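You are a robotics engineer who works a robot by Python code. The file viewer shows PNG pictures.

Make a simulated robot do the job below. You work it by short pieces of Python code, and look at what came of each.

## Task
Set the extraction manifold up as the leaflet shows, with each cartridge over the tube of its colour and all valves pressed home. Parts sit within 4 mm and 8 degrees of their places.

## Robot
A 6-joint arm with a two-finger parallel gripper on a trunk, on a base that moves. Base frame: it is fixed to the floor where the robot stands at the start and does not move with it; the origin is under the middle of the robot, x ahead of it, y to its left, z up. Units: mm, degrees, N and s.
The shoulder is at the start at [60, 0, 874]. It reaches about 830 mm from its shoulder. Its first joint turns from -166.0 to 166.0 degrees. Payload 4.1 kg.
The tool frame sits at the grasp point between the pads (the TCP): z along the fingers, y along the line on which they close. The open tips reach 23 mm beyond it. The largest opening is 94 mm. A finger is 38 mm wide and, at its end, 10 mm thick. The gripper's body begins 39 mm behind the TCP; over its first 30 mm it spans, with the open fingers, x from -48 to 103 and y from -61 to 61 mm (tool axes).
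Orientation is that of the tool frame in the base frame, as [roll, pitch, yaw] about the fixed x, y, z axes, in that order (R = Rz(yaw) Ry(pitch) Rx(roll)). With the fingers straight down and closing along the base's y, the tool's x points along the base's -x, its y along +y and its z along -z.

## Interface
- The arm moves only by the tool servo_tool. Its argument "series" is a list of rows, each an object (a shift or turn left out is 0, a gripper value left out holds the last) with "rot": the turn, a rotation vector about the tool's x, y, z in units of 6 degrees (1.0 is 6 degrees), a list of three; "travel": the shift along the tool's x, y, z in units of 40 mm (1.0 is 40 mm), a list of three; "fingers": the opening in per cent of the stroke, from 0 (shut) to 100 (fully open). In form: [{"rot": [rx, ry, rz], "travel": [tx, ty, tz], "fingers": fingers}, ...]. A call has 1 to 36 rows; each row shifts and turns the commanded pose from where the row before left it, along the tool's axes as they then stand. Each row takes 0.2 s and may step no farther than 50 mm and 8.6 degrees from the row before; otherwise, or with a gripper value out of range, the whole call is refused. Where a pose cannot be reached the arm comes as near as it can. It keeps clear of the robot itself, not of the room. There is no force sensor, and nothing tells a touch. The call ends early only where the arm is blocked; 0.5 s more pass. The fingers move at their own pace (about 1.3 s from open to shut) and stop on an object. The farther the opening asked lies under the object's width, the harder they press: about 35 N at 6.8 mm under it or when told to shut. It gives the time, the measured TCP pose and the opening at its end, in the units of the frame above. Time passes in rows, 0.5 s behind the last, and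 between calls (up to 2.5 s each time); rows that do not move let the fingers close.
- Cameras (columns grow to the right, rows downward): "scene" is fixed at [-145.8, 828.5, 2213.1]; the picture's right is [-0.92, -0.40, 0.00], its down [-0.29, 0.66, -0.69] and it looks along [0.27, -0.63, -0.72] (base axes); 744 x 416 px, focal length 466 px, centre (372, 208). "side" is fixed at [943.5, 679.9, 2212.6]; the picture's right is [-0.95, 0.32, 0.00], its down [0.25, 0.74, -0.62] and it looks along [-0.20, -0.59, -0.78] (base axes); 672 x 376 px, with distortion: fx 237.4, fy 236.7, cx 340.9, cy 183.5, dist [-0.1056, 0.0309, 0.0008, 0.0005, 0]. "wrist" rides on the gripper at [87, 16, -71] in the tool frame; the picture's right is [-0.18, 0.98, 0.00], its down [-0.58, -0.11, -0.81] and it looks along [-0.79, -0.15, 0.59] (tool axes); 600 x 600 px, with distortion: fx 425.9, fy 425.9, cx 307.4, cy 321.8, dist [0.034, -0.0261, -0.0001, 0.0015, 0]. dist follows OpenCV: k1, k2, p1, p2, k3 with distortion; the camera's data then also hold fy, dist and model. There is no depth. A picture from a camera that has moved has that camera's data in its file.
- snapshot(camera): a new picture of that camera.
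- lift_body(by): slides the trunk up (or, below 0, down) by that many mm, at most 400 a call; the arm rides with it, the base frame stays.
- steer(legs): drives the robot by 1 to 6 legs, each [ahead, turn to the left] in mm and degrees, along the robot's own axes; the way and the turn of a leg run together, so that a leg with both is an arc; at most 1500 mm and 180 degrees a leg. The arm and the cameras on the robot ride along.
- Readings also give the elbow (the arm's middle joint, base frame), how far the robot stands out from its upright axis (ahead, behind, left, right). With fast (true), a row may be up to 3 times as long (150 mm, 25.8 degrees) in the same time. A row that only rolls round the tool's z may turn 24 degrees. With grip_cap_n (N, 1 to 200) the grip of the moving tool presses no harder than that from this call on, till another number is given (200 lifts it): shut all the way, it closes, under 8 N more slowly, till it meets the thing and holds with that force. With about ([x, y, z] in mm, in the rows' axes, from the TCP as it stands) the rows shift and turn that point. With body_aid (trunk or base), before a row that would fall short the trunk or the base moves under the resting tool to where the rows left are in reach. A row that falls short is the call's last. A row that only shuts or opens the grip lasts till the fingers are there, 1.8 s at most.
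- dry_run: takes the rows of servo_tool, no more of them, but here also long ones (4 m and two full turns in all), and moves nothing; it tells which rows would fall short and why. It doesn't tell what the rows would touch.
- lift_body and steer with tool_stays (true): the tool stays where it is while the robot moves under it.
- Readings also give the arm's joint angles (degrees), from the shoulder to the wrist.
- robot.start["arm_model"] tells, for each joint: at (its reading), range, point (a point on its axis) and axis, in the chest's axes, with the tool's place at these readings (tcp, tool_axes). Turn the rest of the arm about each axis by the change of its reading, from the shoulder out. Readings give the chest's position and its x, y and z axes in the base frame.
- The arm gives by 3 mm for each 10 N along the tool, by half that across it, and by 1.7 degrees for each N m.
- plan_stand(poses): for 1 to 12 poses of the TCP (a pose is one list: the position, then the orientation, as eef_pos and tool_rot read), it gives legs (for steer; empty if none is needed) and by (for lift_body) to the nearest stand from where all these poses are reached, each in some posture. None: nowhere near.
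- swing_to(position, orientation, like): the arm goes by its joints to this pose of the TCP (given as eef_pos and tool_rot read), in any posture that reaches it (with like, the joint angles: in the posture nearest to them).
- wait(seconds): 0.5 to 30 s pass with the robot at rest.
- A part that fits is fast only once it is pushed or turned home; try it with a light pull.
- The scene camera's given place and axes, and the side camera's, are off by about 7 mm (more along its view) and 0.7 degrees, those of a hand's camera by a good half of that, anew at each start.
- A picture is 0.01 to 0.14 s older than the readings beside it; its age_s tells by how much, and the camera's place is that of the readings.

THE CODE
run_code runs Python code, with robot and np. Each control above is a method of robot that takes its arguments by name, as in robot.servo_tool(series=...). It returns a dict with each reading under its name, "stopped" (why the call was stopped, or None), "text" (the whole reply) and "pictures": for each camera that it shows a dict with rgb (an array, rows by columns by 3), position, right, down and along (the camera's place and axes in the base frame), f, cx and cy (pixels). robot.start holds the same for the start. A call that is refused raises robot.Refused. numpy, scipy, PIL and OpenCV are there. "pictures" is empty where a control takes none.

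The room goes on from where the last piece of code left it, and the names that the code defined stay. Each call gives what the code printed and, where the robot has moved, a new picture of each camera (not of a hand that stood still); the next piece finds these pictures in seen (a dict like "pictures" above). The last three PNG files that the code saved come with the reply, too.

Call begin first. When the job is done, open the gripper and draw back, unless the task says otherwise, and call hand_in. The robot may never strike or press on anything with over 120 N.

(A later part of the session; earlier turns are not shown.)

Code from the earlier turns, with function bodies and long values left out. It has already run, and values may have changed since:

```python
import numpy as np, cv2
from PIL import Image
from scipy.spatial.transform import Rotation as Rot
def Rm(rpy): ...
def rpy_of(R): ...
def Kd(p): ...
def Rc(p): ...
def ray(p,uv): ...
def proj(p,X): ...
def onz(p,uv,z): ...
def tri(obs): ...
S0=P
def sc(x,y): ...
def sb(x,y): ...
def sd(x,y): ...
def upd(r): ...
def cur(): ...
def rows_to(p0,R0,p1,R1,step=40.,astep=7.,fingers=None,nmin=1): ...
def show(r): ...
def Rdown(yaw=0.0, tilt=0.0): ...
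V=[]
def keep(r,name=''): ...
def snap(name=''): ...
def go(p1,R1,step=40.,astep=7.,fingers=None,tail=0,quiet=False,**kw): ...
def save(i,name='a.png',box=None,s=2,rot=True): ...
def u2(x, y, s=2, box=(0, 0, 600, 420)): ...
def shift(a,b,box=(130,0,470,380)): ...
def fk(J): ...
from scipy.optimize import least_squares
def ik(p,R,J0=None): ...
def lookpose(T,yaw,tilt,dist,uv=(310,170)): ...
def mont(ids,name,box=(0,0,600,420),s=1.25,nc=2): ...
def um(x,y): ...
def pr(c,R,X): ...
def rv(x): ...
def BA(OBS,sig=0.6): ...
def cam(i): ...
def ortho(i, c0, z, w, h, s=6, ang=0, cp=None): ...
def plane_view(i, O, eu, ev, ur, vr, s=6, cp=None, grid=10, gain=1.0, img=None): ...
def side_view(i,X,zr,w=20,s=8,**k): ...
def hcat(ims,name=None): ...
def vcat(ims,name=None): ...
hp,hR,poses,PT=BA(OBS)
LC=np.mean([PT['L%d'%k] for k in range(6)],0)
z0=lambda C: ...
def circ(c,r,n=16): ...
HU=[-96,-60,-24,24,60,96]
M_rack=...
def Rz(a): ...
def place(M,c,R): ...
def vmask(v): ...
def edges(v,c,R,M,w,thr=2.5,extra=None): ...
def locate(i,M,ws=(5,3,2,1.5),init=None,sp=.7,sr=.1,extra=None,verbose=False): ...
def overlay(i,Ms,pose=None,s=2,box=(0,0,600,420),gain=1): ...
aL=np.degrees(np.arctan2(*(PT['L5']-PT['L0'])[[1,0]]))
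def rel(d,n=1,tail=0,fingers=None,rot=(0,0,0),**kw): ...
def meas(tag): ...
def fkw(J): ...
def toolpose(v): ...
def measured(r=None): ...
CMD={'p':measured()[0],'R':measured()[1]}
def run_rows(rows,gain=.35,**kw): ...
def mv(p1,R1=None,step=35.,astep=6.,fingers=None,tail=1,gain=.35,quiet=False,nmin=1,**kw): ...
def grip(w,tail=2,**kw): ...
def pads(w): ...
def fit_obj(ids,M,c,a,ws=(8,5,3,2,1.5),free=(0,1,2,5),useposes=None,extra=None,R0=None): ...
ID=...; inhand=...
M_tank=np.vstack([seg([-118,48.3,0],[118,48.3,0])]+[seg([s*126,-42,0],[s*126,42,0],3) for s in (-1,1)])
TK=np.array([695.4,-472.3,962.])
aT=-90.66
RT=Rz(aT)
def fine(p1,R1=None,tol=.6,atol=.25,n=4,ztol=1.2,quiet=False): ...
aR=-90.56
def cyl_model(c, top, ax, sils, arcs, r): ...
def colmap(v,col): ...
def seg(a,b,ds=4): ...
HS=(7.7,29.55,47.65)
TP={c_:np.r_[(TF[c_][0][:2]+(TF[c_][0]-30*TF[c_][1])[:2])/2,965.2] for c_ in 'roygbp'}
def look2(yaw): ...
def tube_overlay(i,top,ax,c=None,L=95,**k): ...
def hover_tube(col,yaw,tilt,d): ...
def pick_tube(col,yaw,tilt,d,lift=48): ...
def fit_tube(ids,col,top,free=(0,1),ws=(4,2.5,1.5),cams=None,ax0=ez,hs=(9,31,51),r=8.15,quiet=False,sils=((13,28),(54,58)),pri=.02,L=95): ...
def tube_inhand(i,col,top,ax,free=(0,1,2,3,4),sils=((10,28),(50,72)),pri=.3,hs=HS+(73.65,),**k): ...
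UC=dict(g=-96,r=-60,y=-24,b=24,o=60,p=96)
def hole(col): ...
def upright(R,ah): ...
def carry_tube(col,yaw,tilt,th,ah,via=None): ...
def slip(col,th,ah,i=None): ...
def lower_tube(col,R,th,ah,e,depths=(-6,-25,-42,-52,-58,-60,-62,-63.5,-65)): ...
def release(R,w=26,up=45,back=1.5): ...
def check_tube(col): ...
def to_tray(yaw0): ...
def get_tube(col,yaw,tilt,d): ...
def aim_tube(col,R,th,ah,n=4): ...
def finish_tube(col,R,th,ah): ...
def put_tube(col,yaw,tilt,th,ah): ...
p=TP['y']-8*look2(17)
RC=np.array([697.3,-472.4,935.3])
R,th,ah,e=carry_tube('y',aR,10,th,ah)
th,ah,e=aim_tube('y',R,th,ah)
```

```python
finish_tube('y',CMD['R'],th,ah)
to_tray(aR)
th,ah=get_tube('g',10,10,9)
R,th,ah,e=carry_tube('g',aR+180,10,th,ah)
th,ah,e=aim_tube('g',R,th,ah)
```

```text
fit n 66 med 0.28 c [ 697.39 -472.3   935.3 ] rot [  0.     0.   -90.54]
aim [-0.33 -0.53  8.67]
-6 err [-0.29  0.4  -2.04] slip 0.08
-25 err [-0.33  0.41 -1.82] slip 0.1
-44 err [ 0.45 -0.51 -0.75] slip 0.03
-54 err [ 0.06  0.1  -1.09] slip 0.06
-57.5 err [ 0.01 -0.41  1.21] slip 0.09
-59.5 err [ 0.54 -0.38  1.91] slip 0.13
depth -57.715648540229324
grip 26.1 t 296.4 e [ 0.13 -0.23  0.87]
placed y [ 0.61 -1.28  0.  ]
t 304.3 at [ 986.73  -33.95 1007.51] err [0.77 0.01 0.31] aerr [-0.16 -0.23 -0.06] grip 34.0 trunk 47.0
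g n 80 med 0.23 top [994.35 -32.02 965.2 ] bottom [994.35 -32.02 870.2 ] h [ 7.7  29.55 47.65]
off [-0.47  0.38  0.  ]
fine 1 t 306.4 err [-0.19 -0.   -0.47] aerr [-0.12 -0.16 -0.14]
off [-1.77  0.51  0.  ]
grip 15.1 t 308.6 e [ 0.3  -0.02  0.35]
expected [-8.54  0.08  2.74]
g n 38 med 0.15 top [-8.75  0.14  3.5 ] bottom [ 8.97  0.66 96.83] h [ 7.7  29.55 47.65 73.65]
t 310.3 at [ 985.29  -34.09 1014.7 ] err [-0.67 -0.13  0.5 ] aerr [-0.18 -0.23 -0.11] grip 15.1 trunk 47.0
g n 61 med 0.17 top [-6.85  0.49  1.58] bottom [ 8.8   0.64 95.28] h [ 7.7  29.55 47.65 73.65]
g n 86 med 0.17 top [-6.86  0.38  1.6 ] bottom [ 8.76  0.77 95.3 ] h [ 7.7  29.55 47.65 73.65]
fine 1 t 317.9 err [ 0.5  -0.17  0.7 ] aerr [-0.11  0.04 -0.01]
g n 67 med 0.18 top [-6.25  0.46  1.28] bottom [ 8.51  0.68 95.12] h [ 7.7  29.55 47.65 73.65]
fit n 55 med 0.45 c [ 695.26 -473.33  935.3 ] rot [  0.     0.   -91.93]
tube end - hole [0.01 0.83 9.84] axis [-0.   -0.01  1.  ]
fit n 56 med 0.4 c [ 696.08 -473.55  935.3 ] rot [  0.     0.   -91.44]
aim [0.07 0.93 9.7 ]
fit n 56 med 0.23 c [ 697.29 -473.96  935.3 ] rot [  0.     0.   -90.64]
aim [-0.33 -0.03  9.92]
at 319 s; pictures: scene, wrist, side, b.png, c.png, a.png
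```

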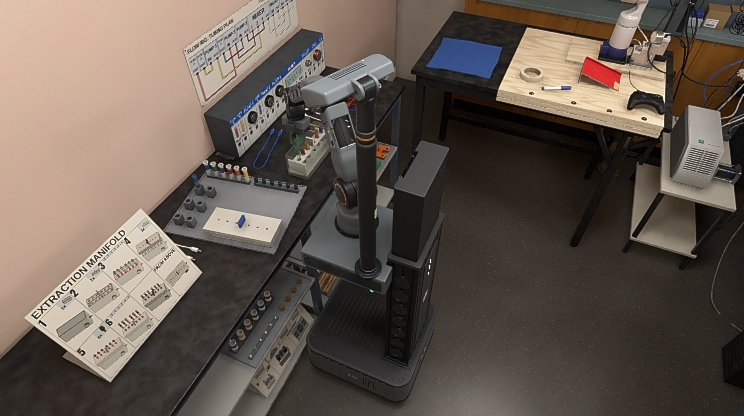

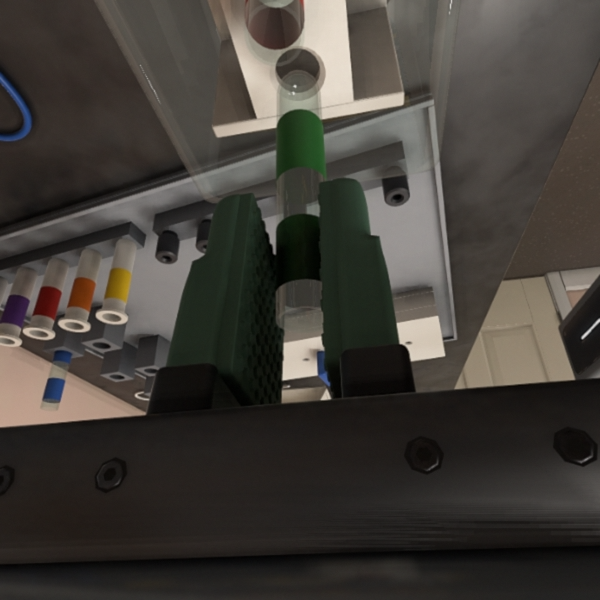

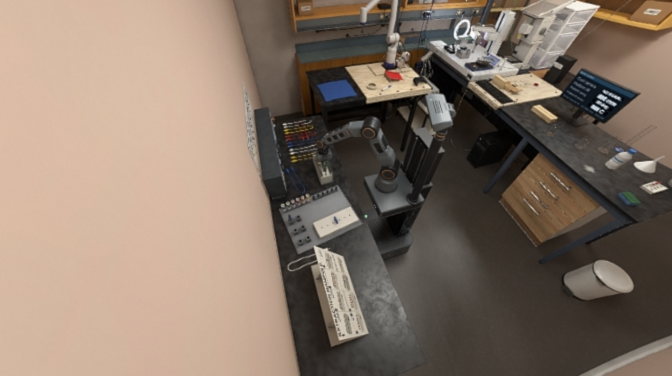

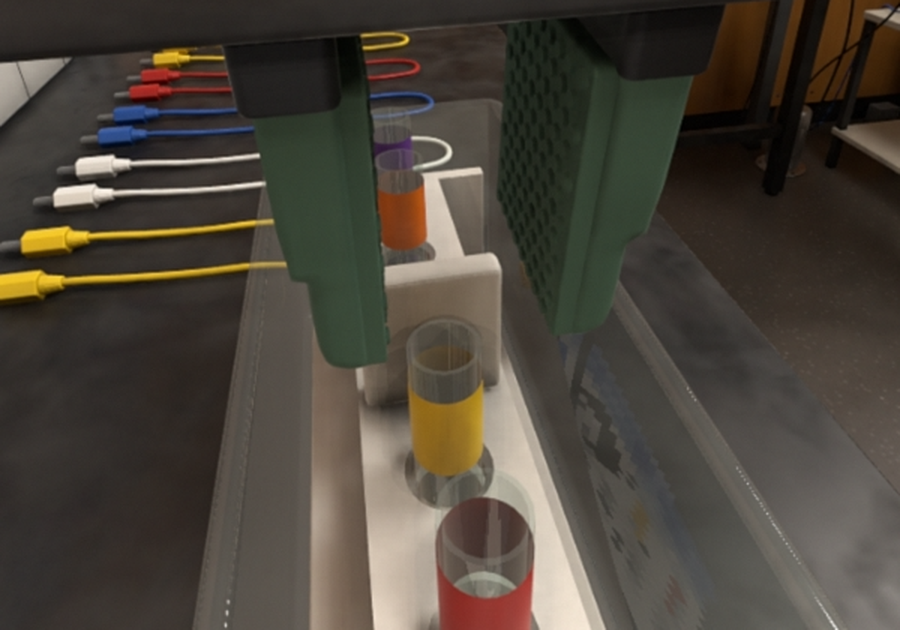

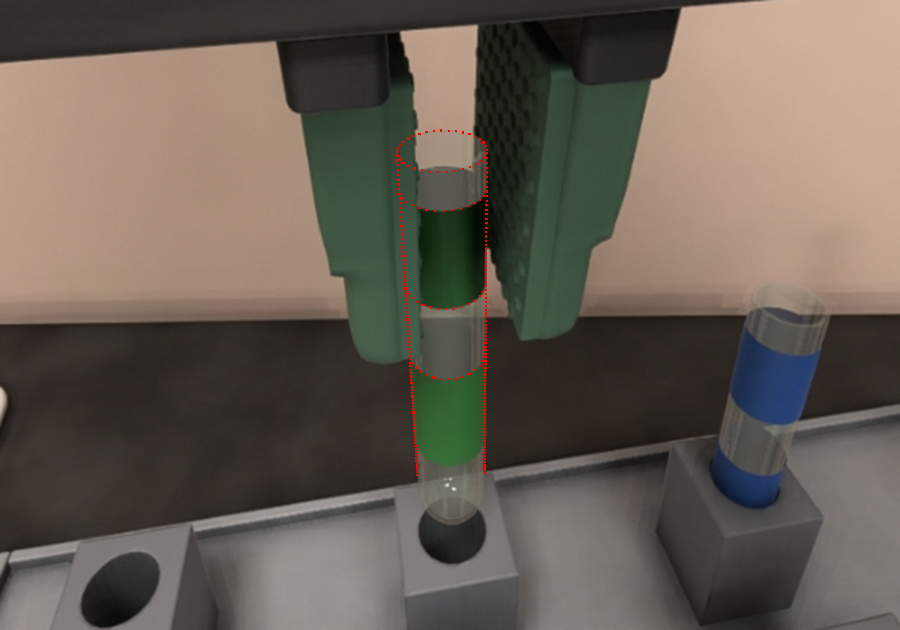

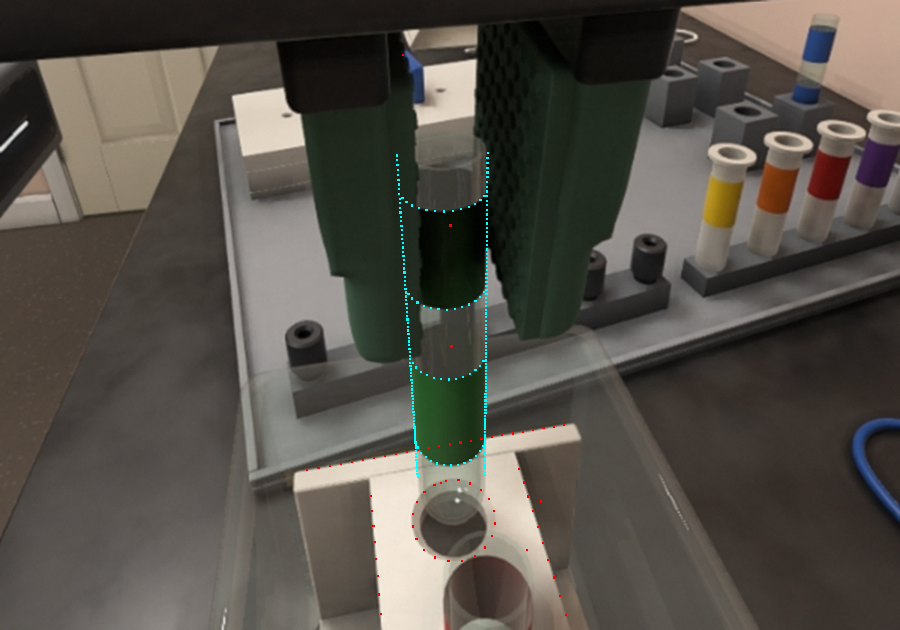

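```python
finish_tube('g',CMD['R'],th,ah)
to_tray(aR+180)
th,ah=get_tube('b',4,10,10)
R,th,ah,e=carry_tube('b',aR+180,10,th,ah)
th,ah,e=aim_tube('b',R,th,ah)
```

```text
fit n 51 med 0.33 c [ 695.28 -473.4   935.3 ] rot [  0.     0.   -91.87]
aim [-0.27 -0.55  9.94]
-6 err [ 0.53 -0.51  0.41] slip 0.0
-25 err [-0.79 -0.71  0.67] slip 0.0
-44 err [0.17 0.3  0.71] slip 0.0
-54 err [ 0.09  0.4  -0.68] slip 0.0
-57.5 err [ 0.19 -0.06  0.92] slip 0.0
-59.5 err [-0.79 -0.23  2.78] slip 0.0
depth -56.72162307647852
grip 26.3 t 325.6 e [-0.88  1.05 -0.22]
placed g [ 0.29 -0.28  0.  ]
t 333.2 at [ 995.97 -111.98 1007.69] err [-1.27  0.51  0.49] aerr [-0.07  0.03  0.09] grip 34.2 trunk 47.0
b n 83 med 0.09 top [1006.74 -111.07  965.2 ] bottom [1006.74 -111.07  870.2 ] h [ 7.7  29.55 47.65]
off [-0.48  0.72  0.  ]
fine 0 t 334.5 err [-0.06 -0.07  1.07] aerr [-0.07 -0.03  0.09]
off [-0.23  0.69  0.  ]
grip 15.5 t 336.7 e [ 0.12 -0.42  0.79]
expected [-9.36  0.48  3.97]
b n 48 med 0.08 top [-8.72  0.33  3.73] bottom [ 7.93  0.5  97.26] h [ 7.7  29.55 47.65 73.65]
t 338.4 at [ 997.65 -112.51 1015.78] err [0.42 0.01 1.2 ] aerr [0.34 0.06 0.13] grip 15.5 trunk 47.0
b n 67 med 0.08 top [-8.59  0.44  3.57] bottom [ 7.97  0.42 97.12] h [ 7.7  29.55 47.65 73.65]
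b n 91 med 0.08 top [-8.38  0.48  3.35] bottom [ 8.02  0.47 96.92] h [ 7.7  29.55 47.65 73.65]
fine 3 t 347.7 err [-0.25  0.04 -0.82] aerr [-0.1   0.19 -0.04]
b n 84 med 0.11 top [-8.12  0.45  3.02] bottom [ 8.13  0.5  96.62] h [ 7.7  29.55 47.65 73.65]
fit n 57 med 0.18 c [ 696.71 -472.69  935.3 ] rot [  0.     0.   -90.69]
tube end - hole [-0.12  0.12  8.61] axis [0. 0. 1.]
fit n 57 med 0.2 c [ 696.69 -472.69  935.3 ] rot [  0.     0.   -90.66]
aim [-0.1   0.1   8.63]
at 348 s; pictures: scene, wrist, side, b.png, c.png, a.png
```

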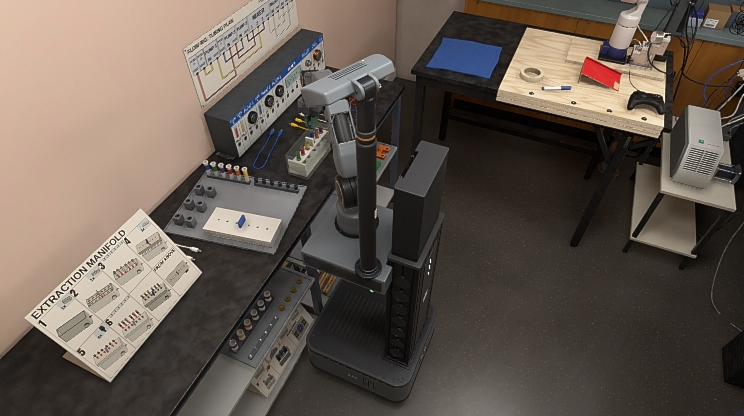

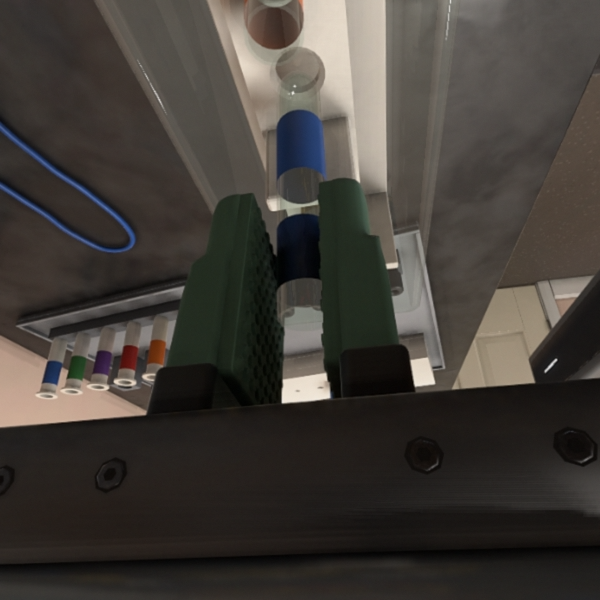

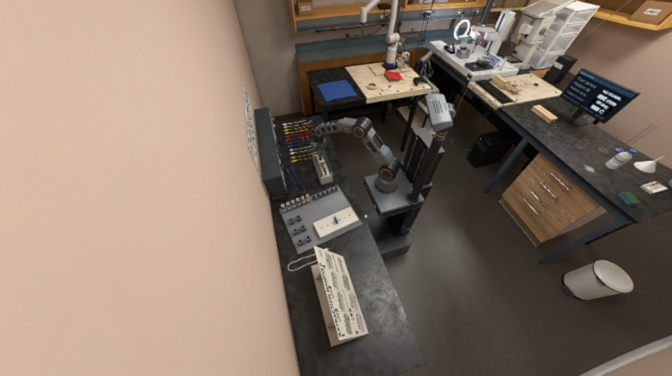

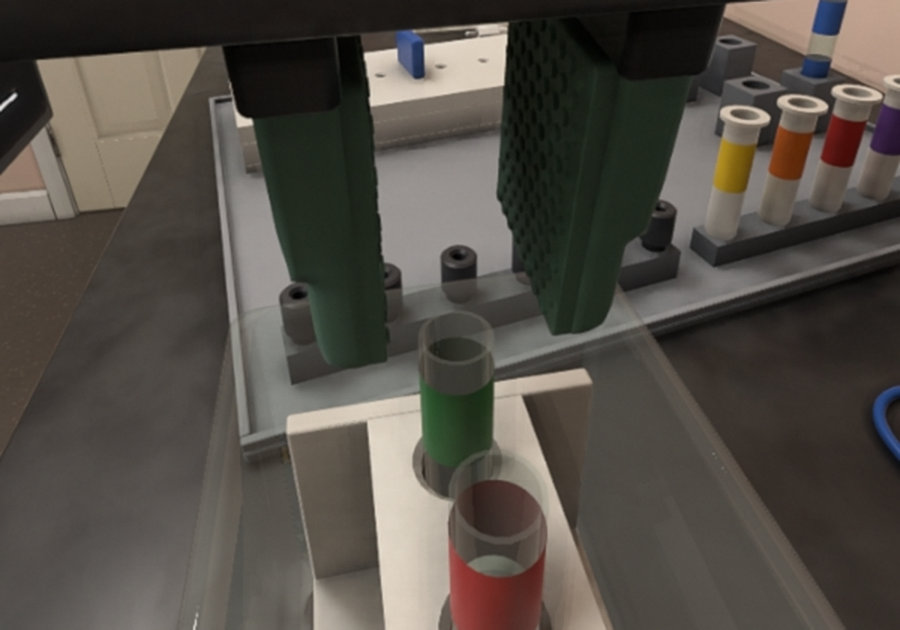

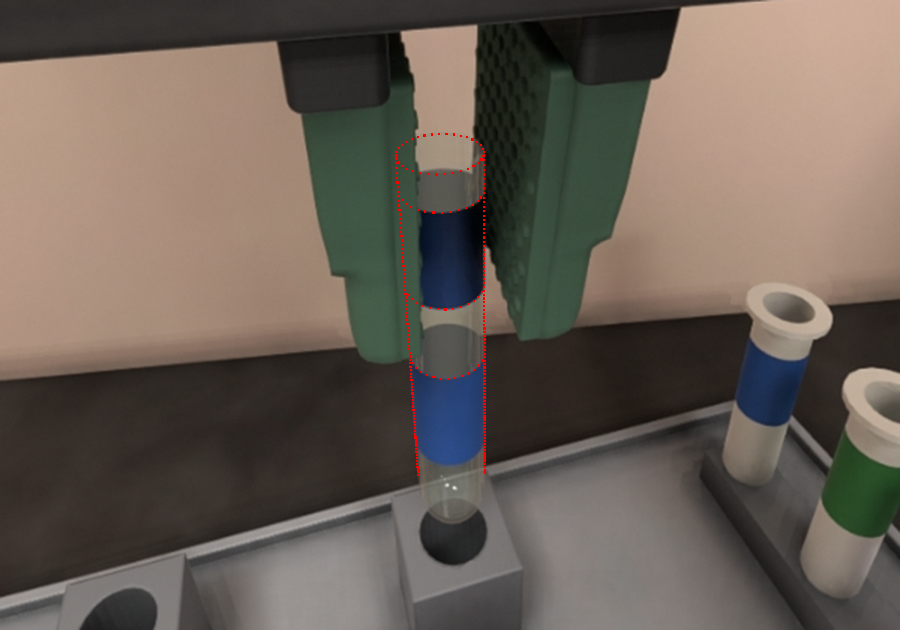

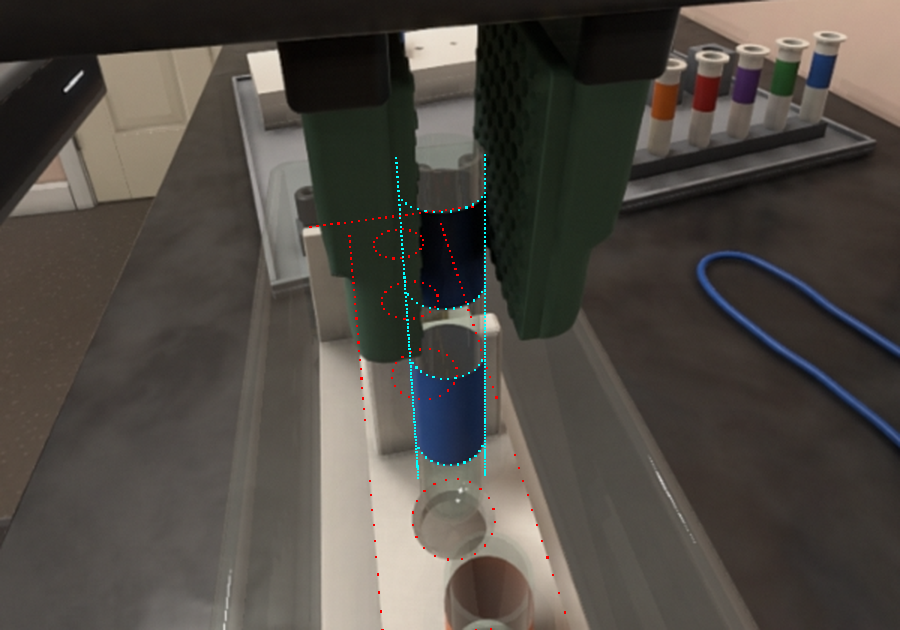

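```python
finish_tube('b',CMD['R'],th,ah)
mv(CMD['p']+[0,0,50],step=25,tail=0,quiet=True,gain=0)
tk=[]
for a in [([TK[0],TK[1],945],0,-5,300),([TK[0],TK[1]+70,945],10,-10,260),([TK[0],TK[1]-70,945],-10,-10,260)]:
    p,R=lookpose(*a); mv(p,R,tail=3); tk.append(snap('tubes in'))
for i in tk: fit_obj([i],M_tank,TK,aT,ws=(3,2,1.5),free=(0,1,5))
fit_obj(tk,M_tank,TK,aT,ws=(3,2,1.5),free=(0,1,5)); fit_obj(tk,M_rack,RC,aR,ws=(2,1.5),free=(0,1,5))
for col in 'grybop':
    t,a=fit_tube(tk,col,np.r_[hole(col)[:2],972.5],hs=HS[:2],r=8.03,sils=((11,27),),free=(0,1,2),quiet=True); print(col,t-np.r_[hole(col)[:2],0])
overlay(tk[0],[place(M_tank,TK,RT)],s=2.3).save('a.png')
```

```text
fit n 56 med 0.17 c [ 696.72 -472.69  935.3 ] rot [  0.     0.   -90.71]
aim [-0.13  0.1   8.65]
-6 err [-0.21 -0.94  0.58] slip 0.05
-25 err [ 0.01 -0.14  0.92] slip 0.06
-44 err [-0.23  0.38 -0.01] slip 0.03
-54 err [-0.08 -0.52  0.43] slip -0.81
depth -52.75951113539304
Traceback (most recent call last):
  File "code52", line 2, in <module>
    finish_tube('b',CMD['R'],th,ah)
    ~~~~~~~~~~~^^^^^^^^^^^^^^^^^^^^
  File "code48", line 17, in finish_tube
    if d>-55.5: raise Exception('stopped high')
                ^^^^^^^^^^^^^^^^^^^^^^^^^^^^^^^
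Exception: stopped high
at 352 s; pictures: scene, wrist, side, a.png
```

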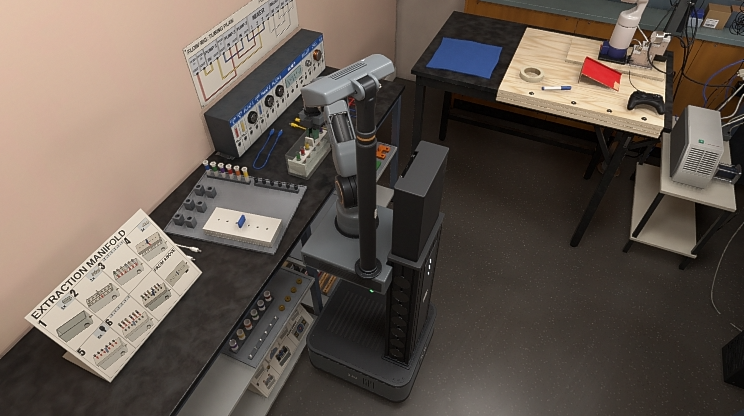

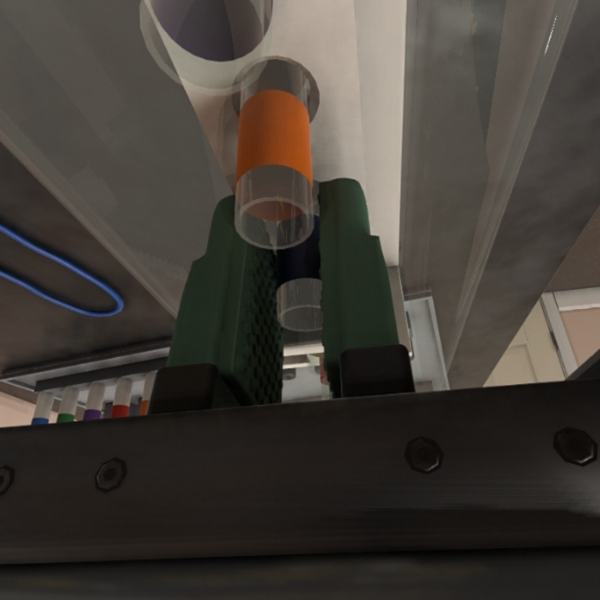

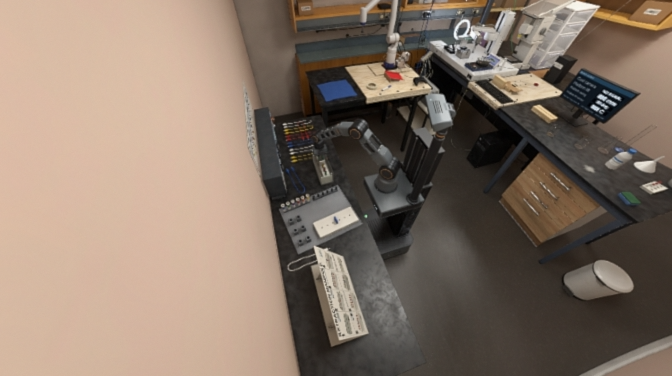

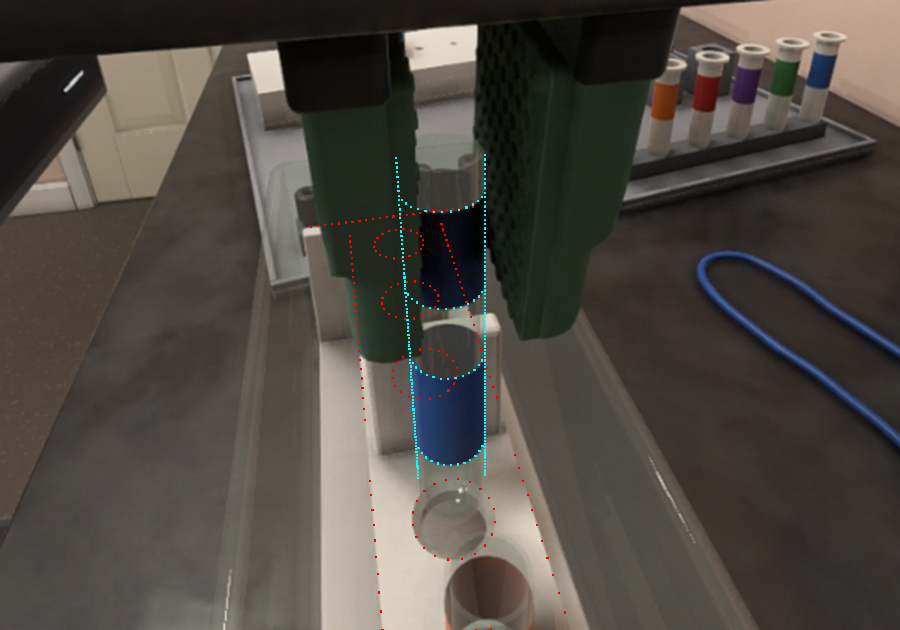

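```python
for k in range(len(V)-5,len(V)):
    t,a=tube_inhand(k,'b',th,ah,free=(2,),sils=((9,11),),hs=HS[:1],quiet=True,ws=(4,2,1.5),pri=.02); print(k,t[2]-th[2])
if abs(t[2]-th[2])<.4:
    p=CMD['p'].copy()
    for dz in (-3.5,-5.5):
        mv(p+[0,0,dz],gain=0,tail=2)
    release(CMD['R']); i=check_tube('b')
    mv(CMD['p']+[0,0,50],step=25,tail=0,quiet=True,gain=0)
    tk=[]
    for a in [([TK[0],TK[1],945],0,-5,300),([TK[0],TK[1]+70,945],10,-10,260),([TK[0],TK[1]-70,945],-10,-10,260)]:
        p,R=lookpose(*a); mv(p,R,tail=3); tk.append(snap('tubes in'))
    for i in tk: fit_obj([i],M_tank,TK,aT,ws=(3,2,1.5),free=(0,1,5))
    fit_obj(tk,M_tank,TK,aT,ws=(3,2,1.5),free=(0,1,5)); fit_obj(tk,M_rack,RC,aR,ws=(2,1.5),free=(0,1,5))
    for col in 'grybop':
        t,a=fit_tube(tk,col,np.r_[hole(col)[:2],972.5],hs=HS[:2],r=8.03,sils=((11,27),),free=(0,1,2),quiet=True); print(col,t-np.r_[hole(col)[:2],0])
    overlay(tk[0],[place(M_tank,TK,RT)],s=2.3).save('a.png')
```

```text
154 0.0
155 0.0
156 0.0
157 0.0
158 0.0
t 352.6 at [ 697.3  -505.39  975.28] err [0.   0.11 0.92] aerr [0.04 0.18 0.04] grip 15.5 trunk 47.0
t 353.3 at [ 697.6  -505.49  974.98] err [0.3  0.01 2.63] aerr [0.08 0.1  0.06] grip 15.5 trunk 47.0
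grip 25.9 t 354.8 e [-0.14  0.38  0.15]
placed b [-0.32  0.27  0.  ]
t 361.1 at [ 633.18 -460.03 1128.55] err [ 0.02 -0.38  0.52] aerr [ 0.18  0.27 -0.02] grip 25.9 trunk 47.0
t 362.4 at [ 665.56 -398.86 1095.53] err [ 1.25  0.01 -0.78] aerr [ 0.05 -0.02 -0.2 ] grip 25.9 trunk 47.0
t 363.9 at [ 668.83 -529.59 1096.22] err [ 1.48 -1.14 -0.09] aerr [ 0.18 -0.16  0.23] grip 25.9 trunk 47.0
fit n 86 med 0.14 c [ 695.2  -472.54  962.  ] rot [  0.     0.   -90.75]
fit n 62 med 0.14 c [ 695.66 -472.89  962.  ] rot [  0.     0.   -90.64]
fit n 48 med 0.09 c [ 695.76 -471.2   962.  ] rot [  0.     0.   -90.63]
fit n 181 med 0.24 c [ 695.63 -472.67  962.  ] rot [  0.     0.   -90.61]
fit n 547 med 0.38 c [ 696.8  -471.69  935.3 ] rot [  0.     0.   -90.67]
g [  0.69   1.09 970.68]
r [ -0.34   1.32 973.1 ]
y [ -1.21   0.89 975.06]
b [ -1.16   0.86 973.98]
o [ -0.82   1.22 974.17]
p [ -1.19   0.55 973.74]
at 364 s; pictures: scene, wrist, side, a.png
```

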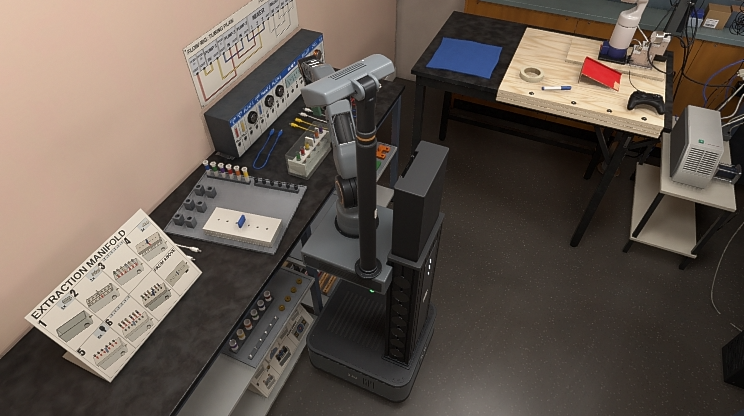

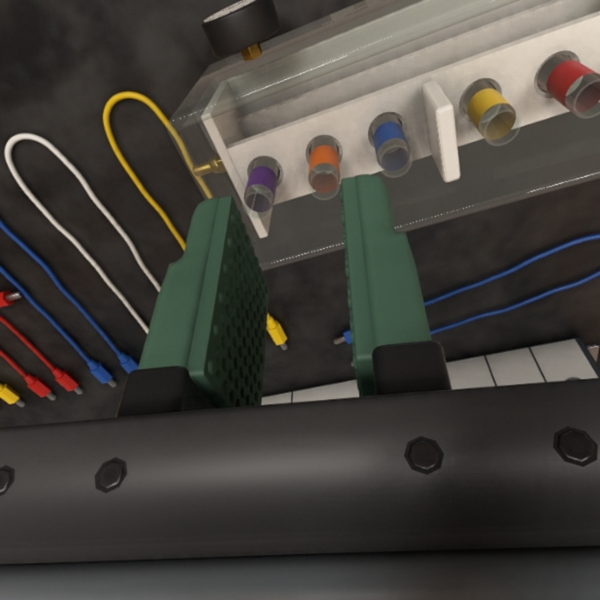

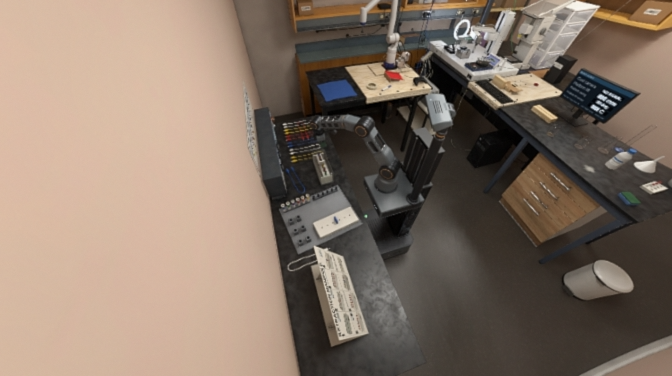

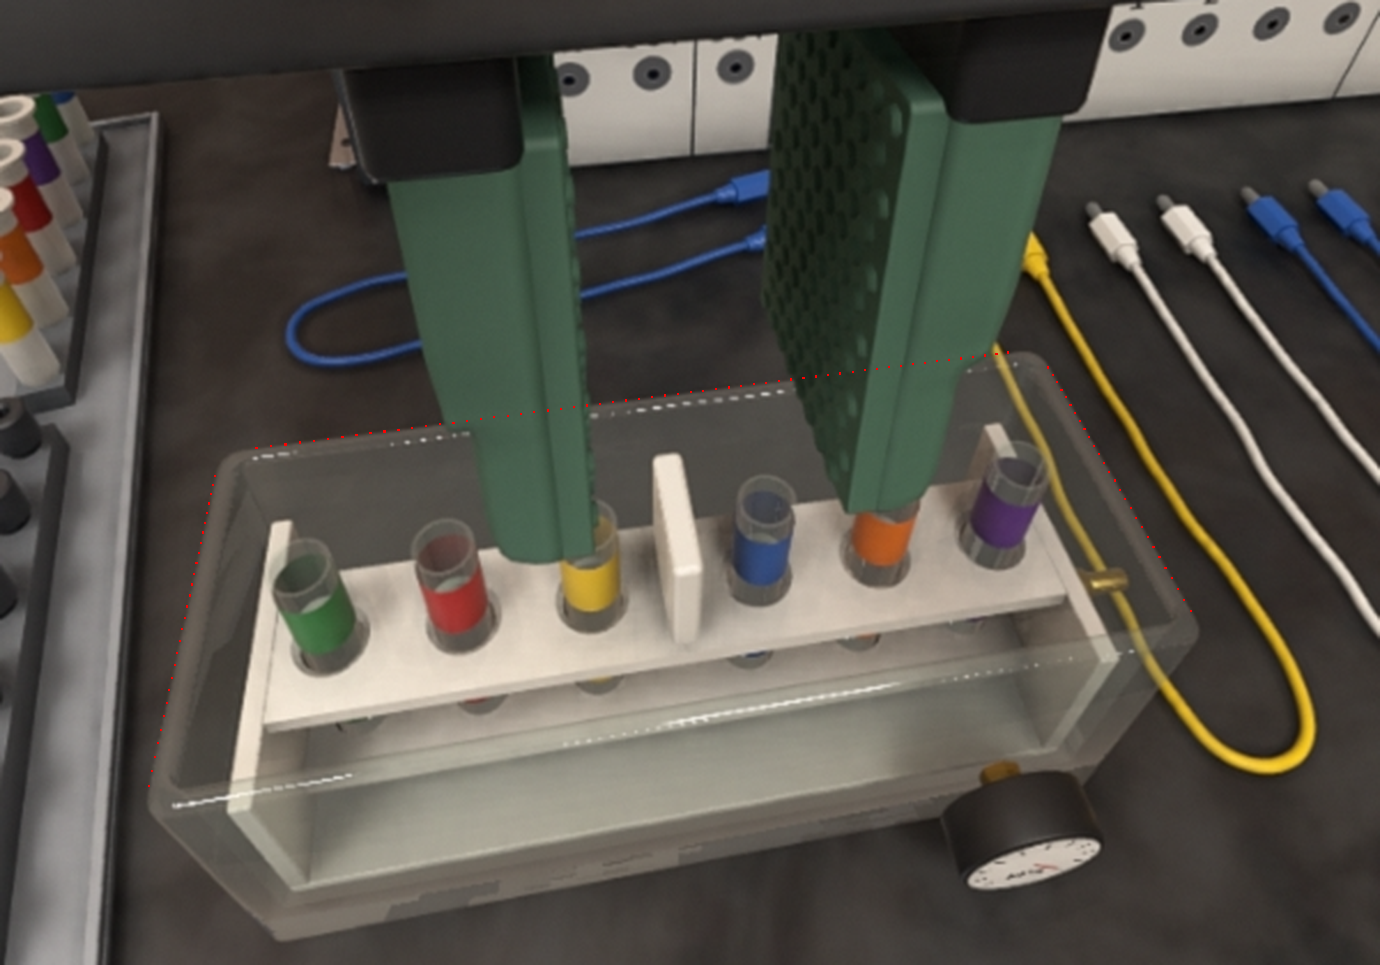

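```python
def lid_model(hw=54.7,hl=132.2,r=4.7):
    return np.vstack([circ([u,0,0],r,14) for u in HU]+[seg([-128,s*hw,0],[128,s*hw,0]) for s in (-1,1)]+[seg([s*hl,-52,0],[s*hl,52,0],3) for s in (-1,1)])
ids=[10,11,12,13,14,29,31,48,52,53,54,55]; x=np.r_[LC,aL,54.7,132.2,4.7,np.zeros(6*len(ids))]
def cps(x):
    out=[]
    for k,i in enumerate(ids):
        p,R=toolpose(V[i]); d=x[7+6*k:13+6*k]; p=p+d[:3];R=rv(d[3:])@R; out.append((p+R@hp,R@hR))
    return out
for w in (3,2,1.5):
    m=place(lid_model(*x[4:7]),x[:3],Rz(x[3])); E=[edges(V[i],*c_,m,w) for i,c_ in zip(ids,cps(x))]
    def f(x):
        m=place(lid_model(*x[4:7]),x[:3],Rz(x[3])); d=x[7:].reshape(-1,6)
        return np.concatenate([((pr(*c_,m[e_[0],:3])-e_[1][e_[0]])*e_[2][e_[0]]).sum(1) for c_,e_ in zip(cps(x),E)]+[d[:,:3].ravel()/.4,d[:,3:].ravel()/.07])
    s=least_squares(f,x,loss='soft_l1',f_scale=.6); x=s.x; print(x[:7],np.median(np.abs(s.fun)))
print(x[7:].reshape(-1,6).std(0))
LC=x[:3].copy(); aL=x[3]; M_lid=lid_model(*x[4:7]); LIDP=x[4:7].copy()
Rg=Rdown(aL+90,0)
mv([740,-250,1090],Rdown(45,0),fingers=36,tail=0,gain=0,quiet=True,grip_cap_n=200)
mv([LC[0],LC[1],1040],Rg); mv([LC[0],LC[1],962],Rg,step=18,tail=3)
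i=snap('lid above'); c,R=fit_obj([i],M_lid,LC,aL,free=(0,1,5))
overlay(i,[place(M_lid,LC,Rz(aL))]).save('a.png')
```

```text
[738.92 -17.15 899.85   8.94  55.2  132.21   4.36] 0.15034429356041196
[738.95 -17.28 900.06   8.94  55.16 132.06   4.41] 0.14156863135724188
[738.99 -17.33 900.13   8.94  55.14 132.02   4.45] 0.13194035617155453
[0.22 0.54 0.23 0.03 0.02 0.02]
t 368.9 at [ 739.21  -15.8  1038.31] err [ 0.22  1.53 -1.69] aerr [-0.24  0.25  0.1 ] grip 34.2 trunk 47.0
t 370.5 at [740.62 -17.96 960.71] err [ 1.63 -0.62 -1.29] aerr [-0.2   0.19  0.06] grip 34.2 trunk 47.0
fit n 124 med 0.39 c [739.29 -17.77 900.13] rot [0.   0.   9.01]
at 371 s; pictures: scene, wrist, side, a.png
```

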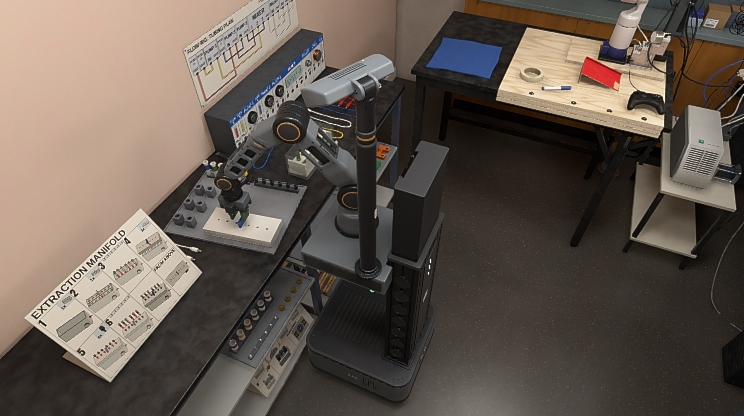

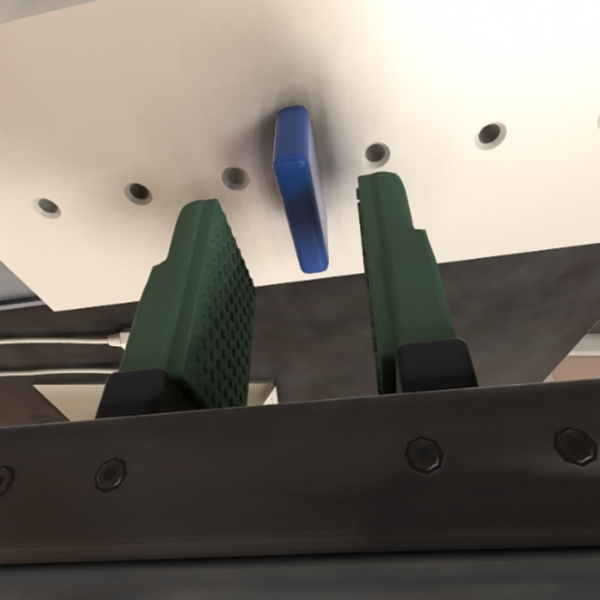

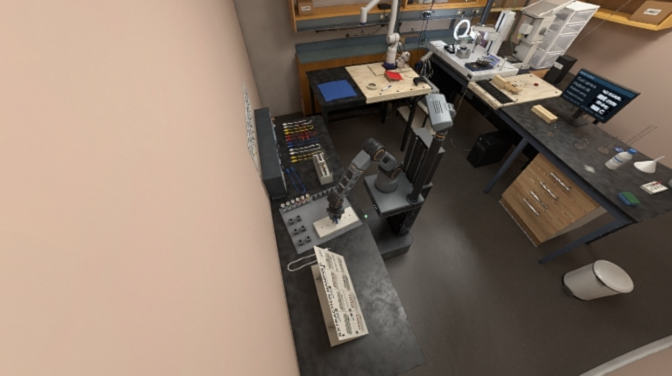

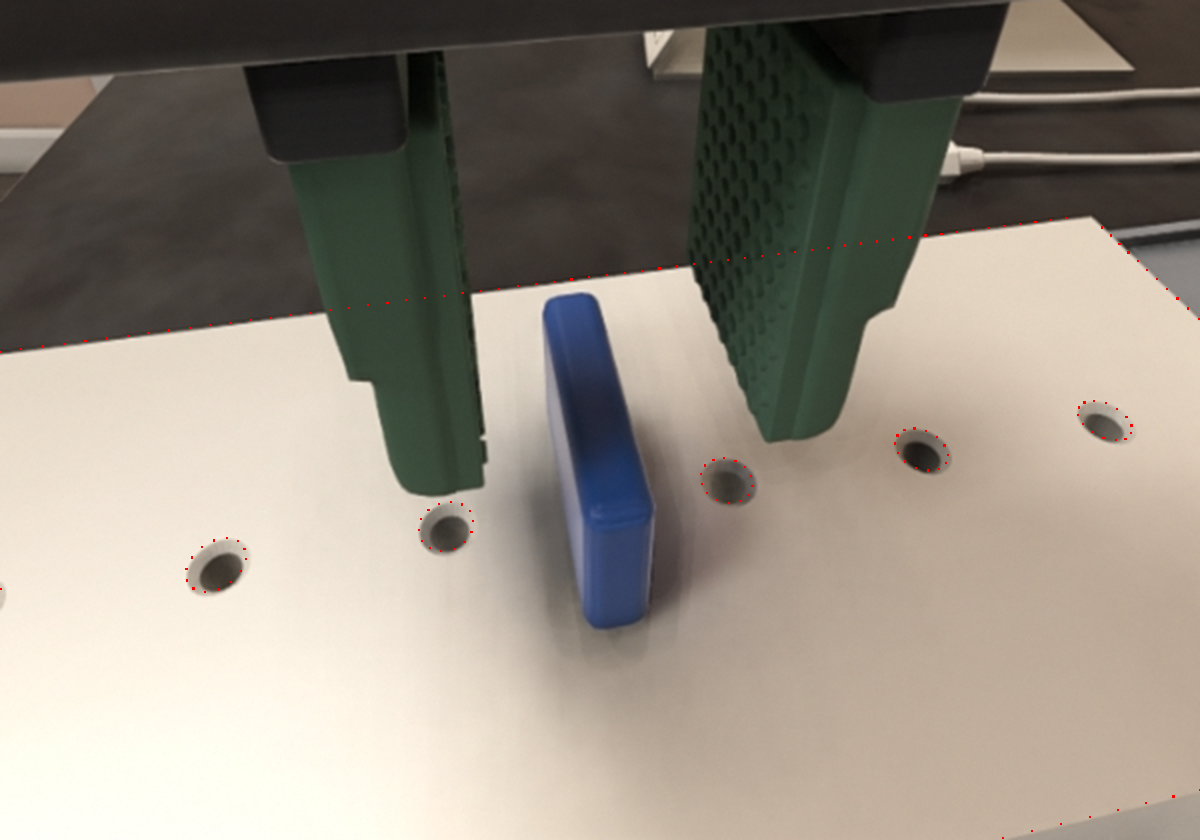

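```python
M_lid=lid_model(55.1,132.0,4.5)
p=np.array([LC[0],LC[1],926.5]); mv(p,Rg,step=10); fine(p,Rg,n=3)
i=snap('lid at'); c,R=fit_obj([i],M_lid,LC,aL,free=(0,1,5))
if np.linalg.norm(c-LC)<2:
    grip(0,tail=3)
    i=snap('lid gripped'); q,Q=toolpose(V[i]); print('exp',Q.T@(LC-q))
    lc,lR=inhand(i,M_lid,Q.T@(LC-q),Q.T@Rz(aL),ws=(4,2,1.5))
    mv([LC[0],LC[1],960],Rg,step=8,tail=3)
    i=snap('lid lifted'); lc,lR=inhand(i,M_lid,lc,lR,ws=(5,3,2,1.5)); print(lc,np.degrees(Rot.from_matrix(Rdown(90,0)@lR).as_rotvec()))
    overlay(i,[place(M_lid,lc,lR)],ID).save('a.png')
```

```text
t 371.9 at [739.18 -18.07 925.96] err [ 0.19 -0.73 -0.54] aerr [-0.08 -0.22  0.06] grip 34.2 trunk 47.0
fine 3 t 373.8 err [-0.29  1.22 -0.05] aerr [ 0.15  0.15 -0.24]
fit n 84 med 0.76 c [738.36 -17.86 900.13] rot [0.   0.   9.09]
grip 9.6 t 375.4 e [0.47 0.08 0.16]
exp [-0.1   0.27 26.52]
fit n 111 med 0.21 c [ 0.38  0.29 26.83] rot [0.05 0.02 0.13]
t 377.1 at [739.5  -16.91 960.17] err [0.51 0.42 0.17] aerr [ 0.11  0.07 -0.15] grip 9.6 trunk 47.0
fit n 110 med 0.24 c [ 0.39  0.26 26.84] rot [-0.03  0.03  0.  ]
[ 0.39  0.26 26.84] [-0.21 -0.04  0.02]
at 377 s; pictures: scene, wrist, side, a.png
```

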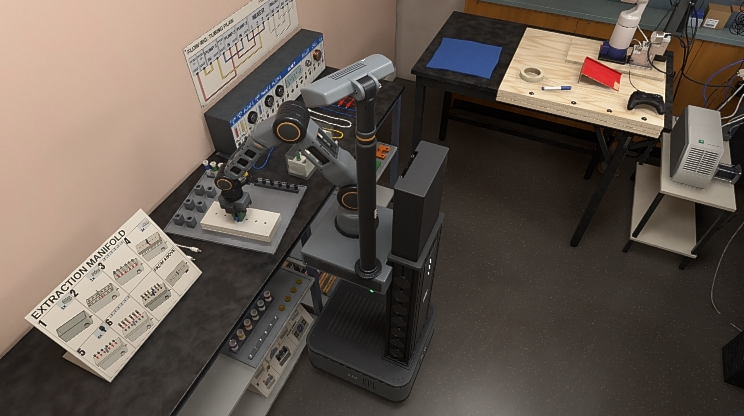

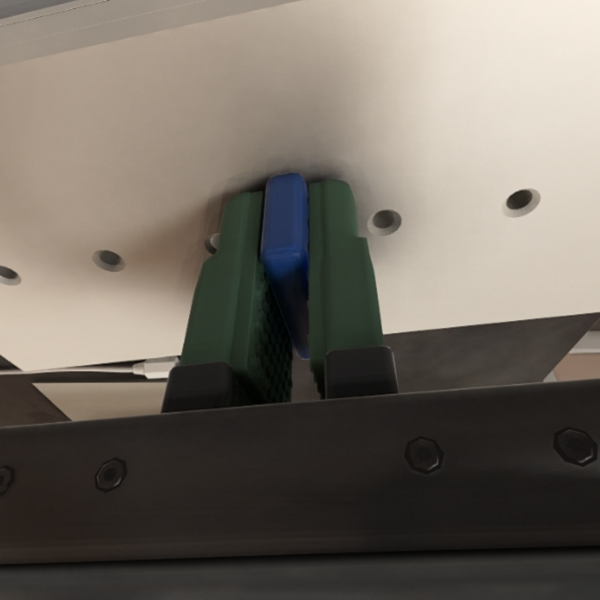

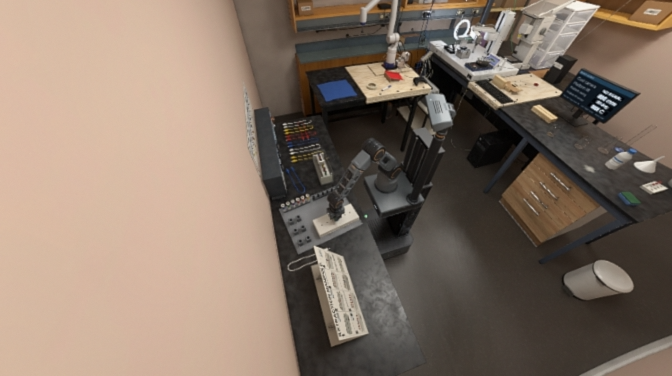

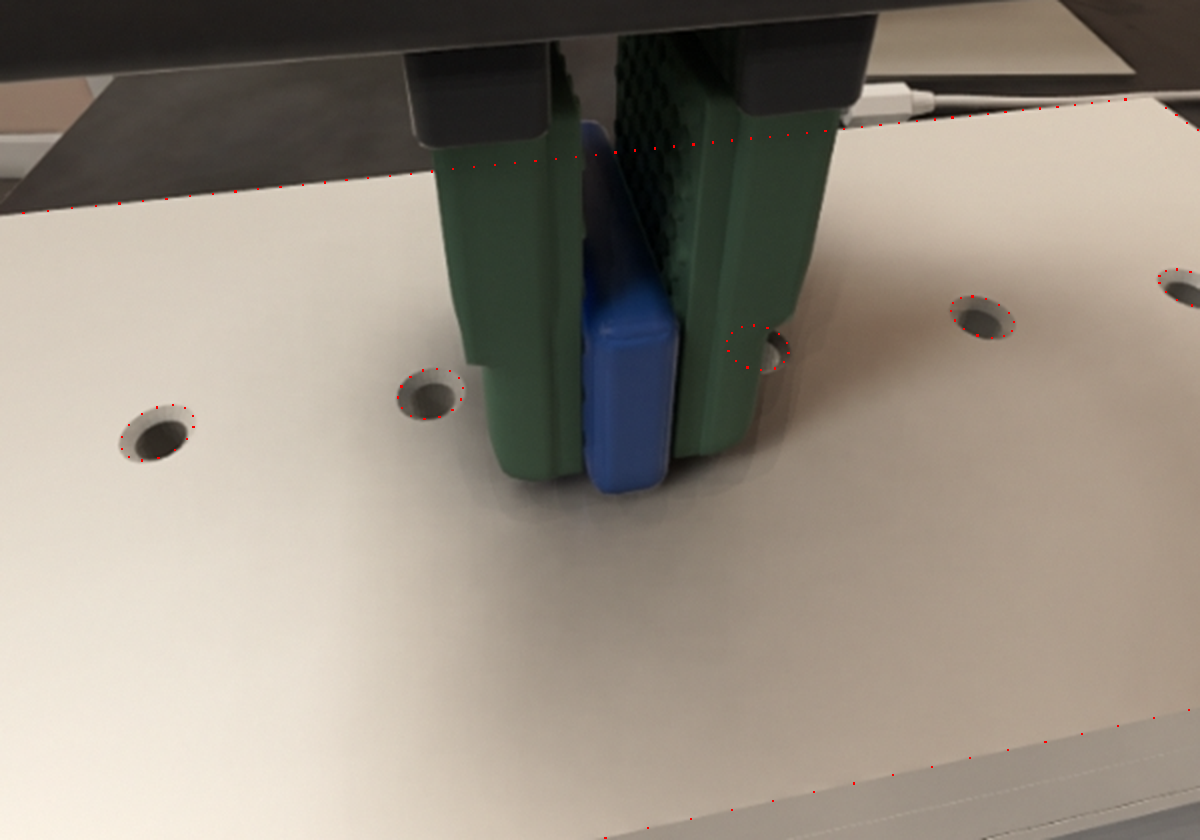

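```python
TK=np.array([695.5,-472.4,962.]); aT=-90.65; RT=Rz(aT)
mv([LC[0],LC[1],1075],Rg,step=20,tail=0,quiet=True)
mv([730,-130,1080],Rg,step=20,tail=0,quiet=True)
Rt=RT@lR.T
print(np.degrees(Rot.from_matrix(Rt@Rdown(aT+90,0).T).as_rotvec()))
pt=TK-Rt@lc
mv([pt[0],pt[1],1075],Rt,step=20,astep=5,tail=2)
mv([pt[0],pt[1],1040],Rt,step=10,tail=2); fine([pt[0],pt[1],1040],Rt,atol=.2)
i=snap('lid over'); c,R=inhand(i,M_lid,lc,lR,ws=(4,2,1.5))
s1=robot.snapshot(camera='scene')['pictures']['scene']['rgb']
hcat([Image.fromarray(q).crop((270,110,360,190)).resize((720,640),Image.LANCZOS) for q in (S0['scene']['rgb'],s1)],'b.png')
```

```text
[ 0.04 -0.21 -0.02]
t 386.0 at [ 695.32 -471.49 1076.85] err [-0.47  1.19  1.85] aerr [0.13 0.02 0.17] grip 9.6 trunk 47.0
t 387.3 at [ 696.16 -471.6  1040.09] err [0.37 1.09 0.09] aerr [ 0.11 -0.02  0.16] grip 9.6 trunk 47.0
fine 4 t 389.5 err [ 0.53  0.07 -0.09] aerr [ 0.16  0.06 -0.31]
fit n 103 med 0.23 c [ 0.42  0.25 26.84] rot [-0.04 -0.04 -0.06]
at 390 s; pictures: scene, wrist, side, b.png
```

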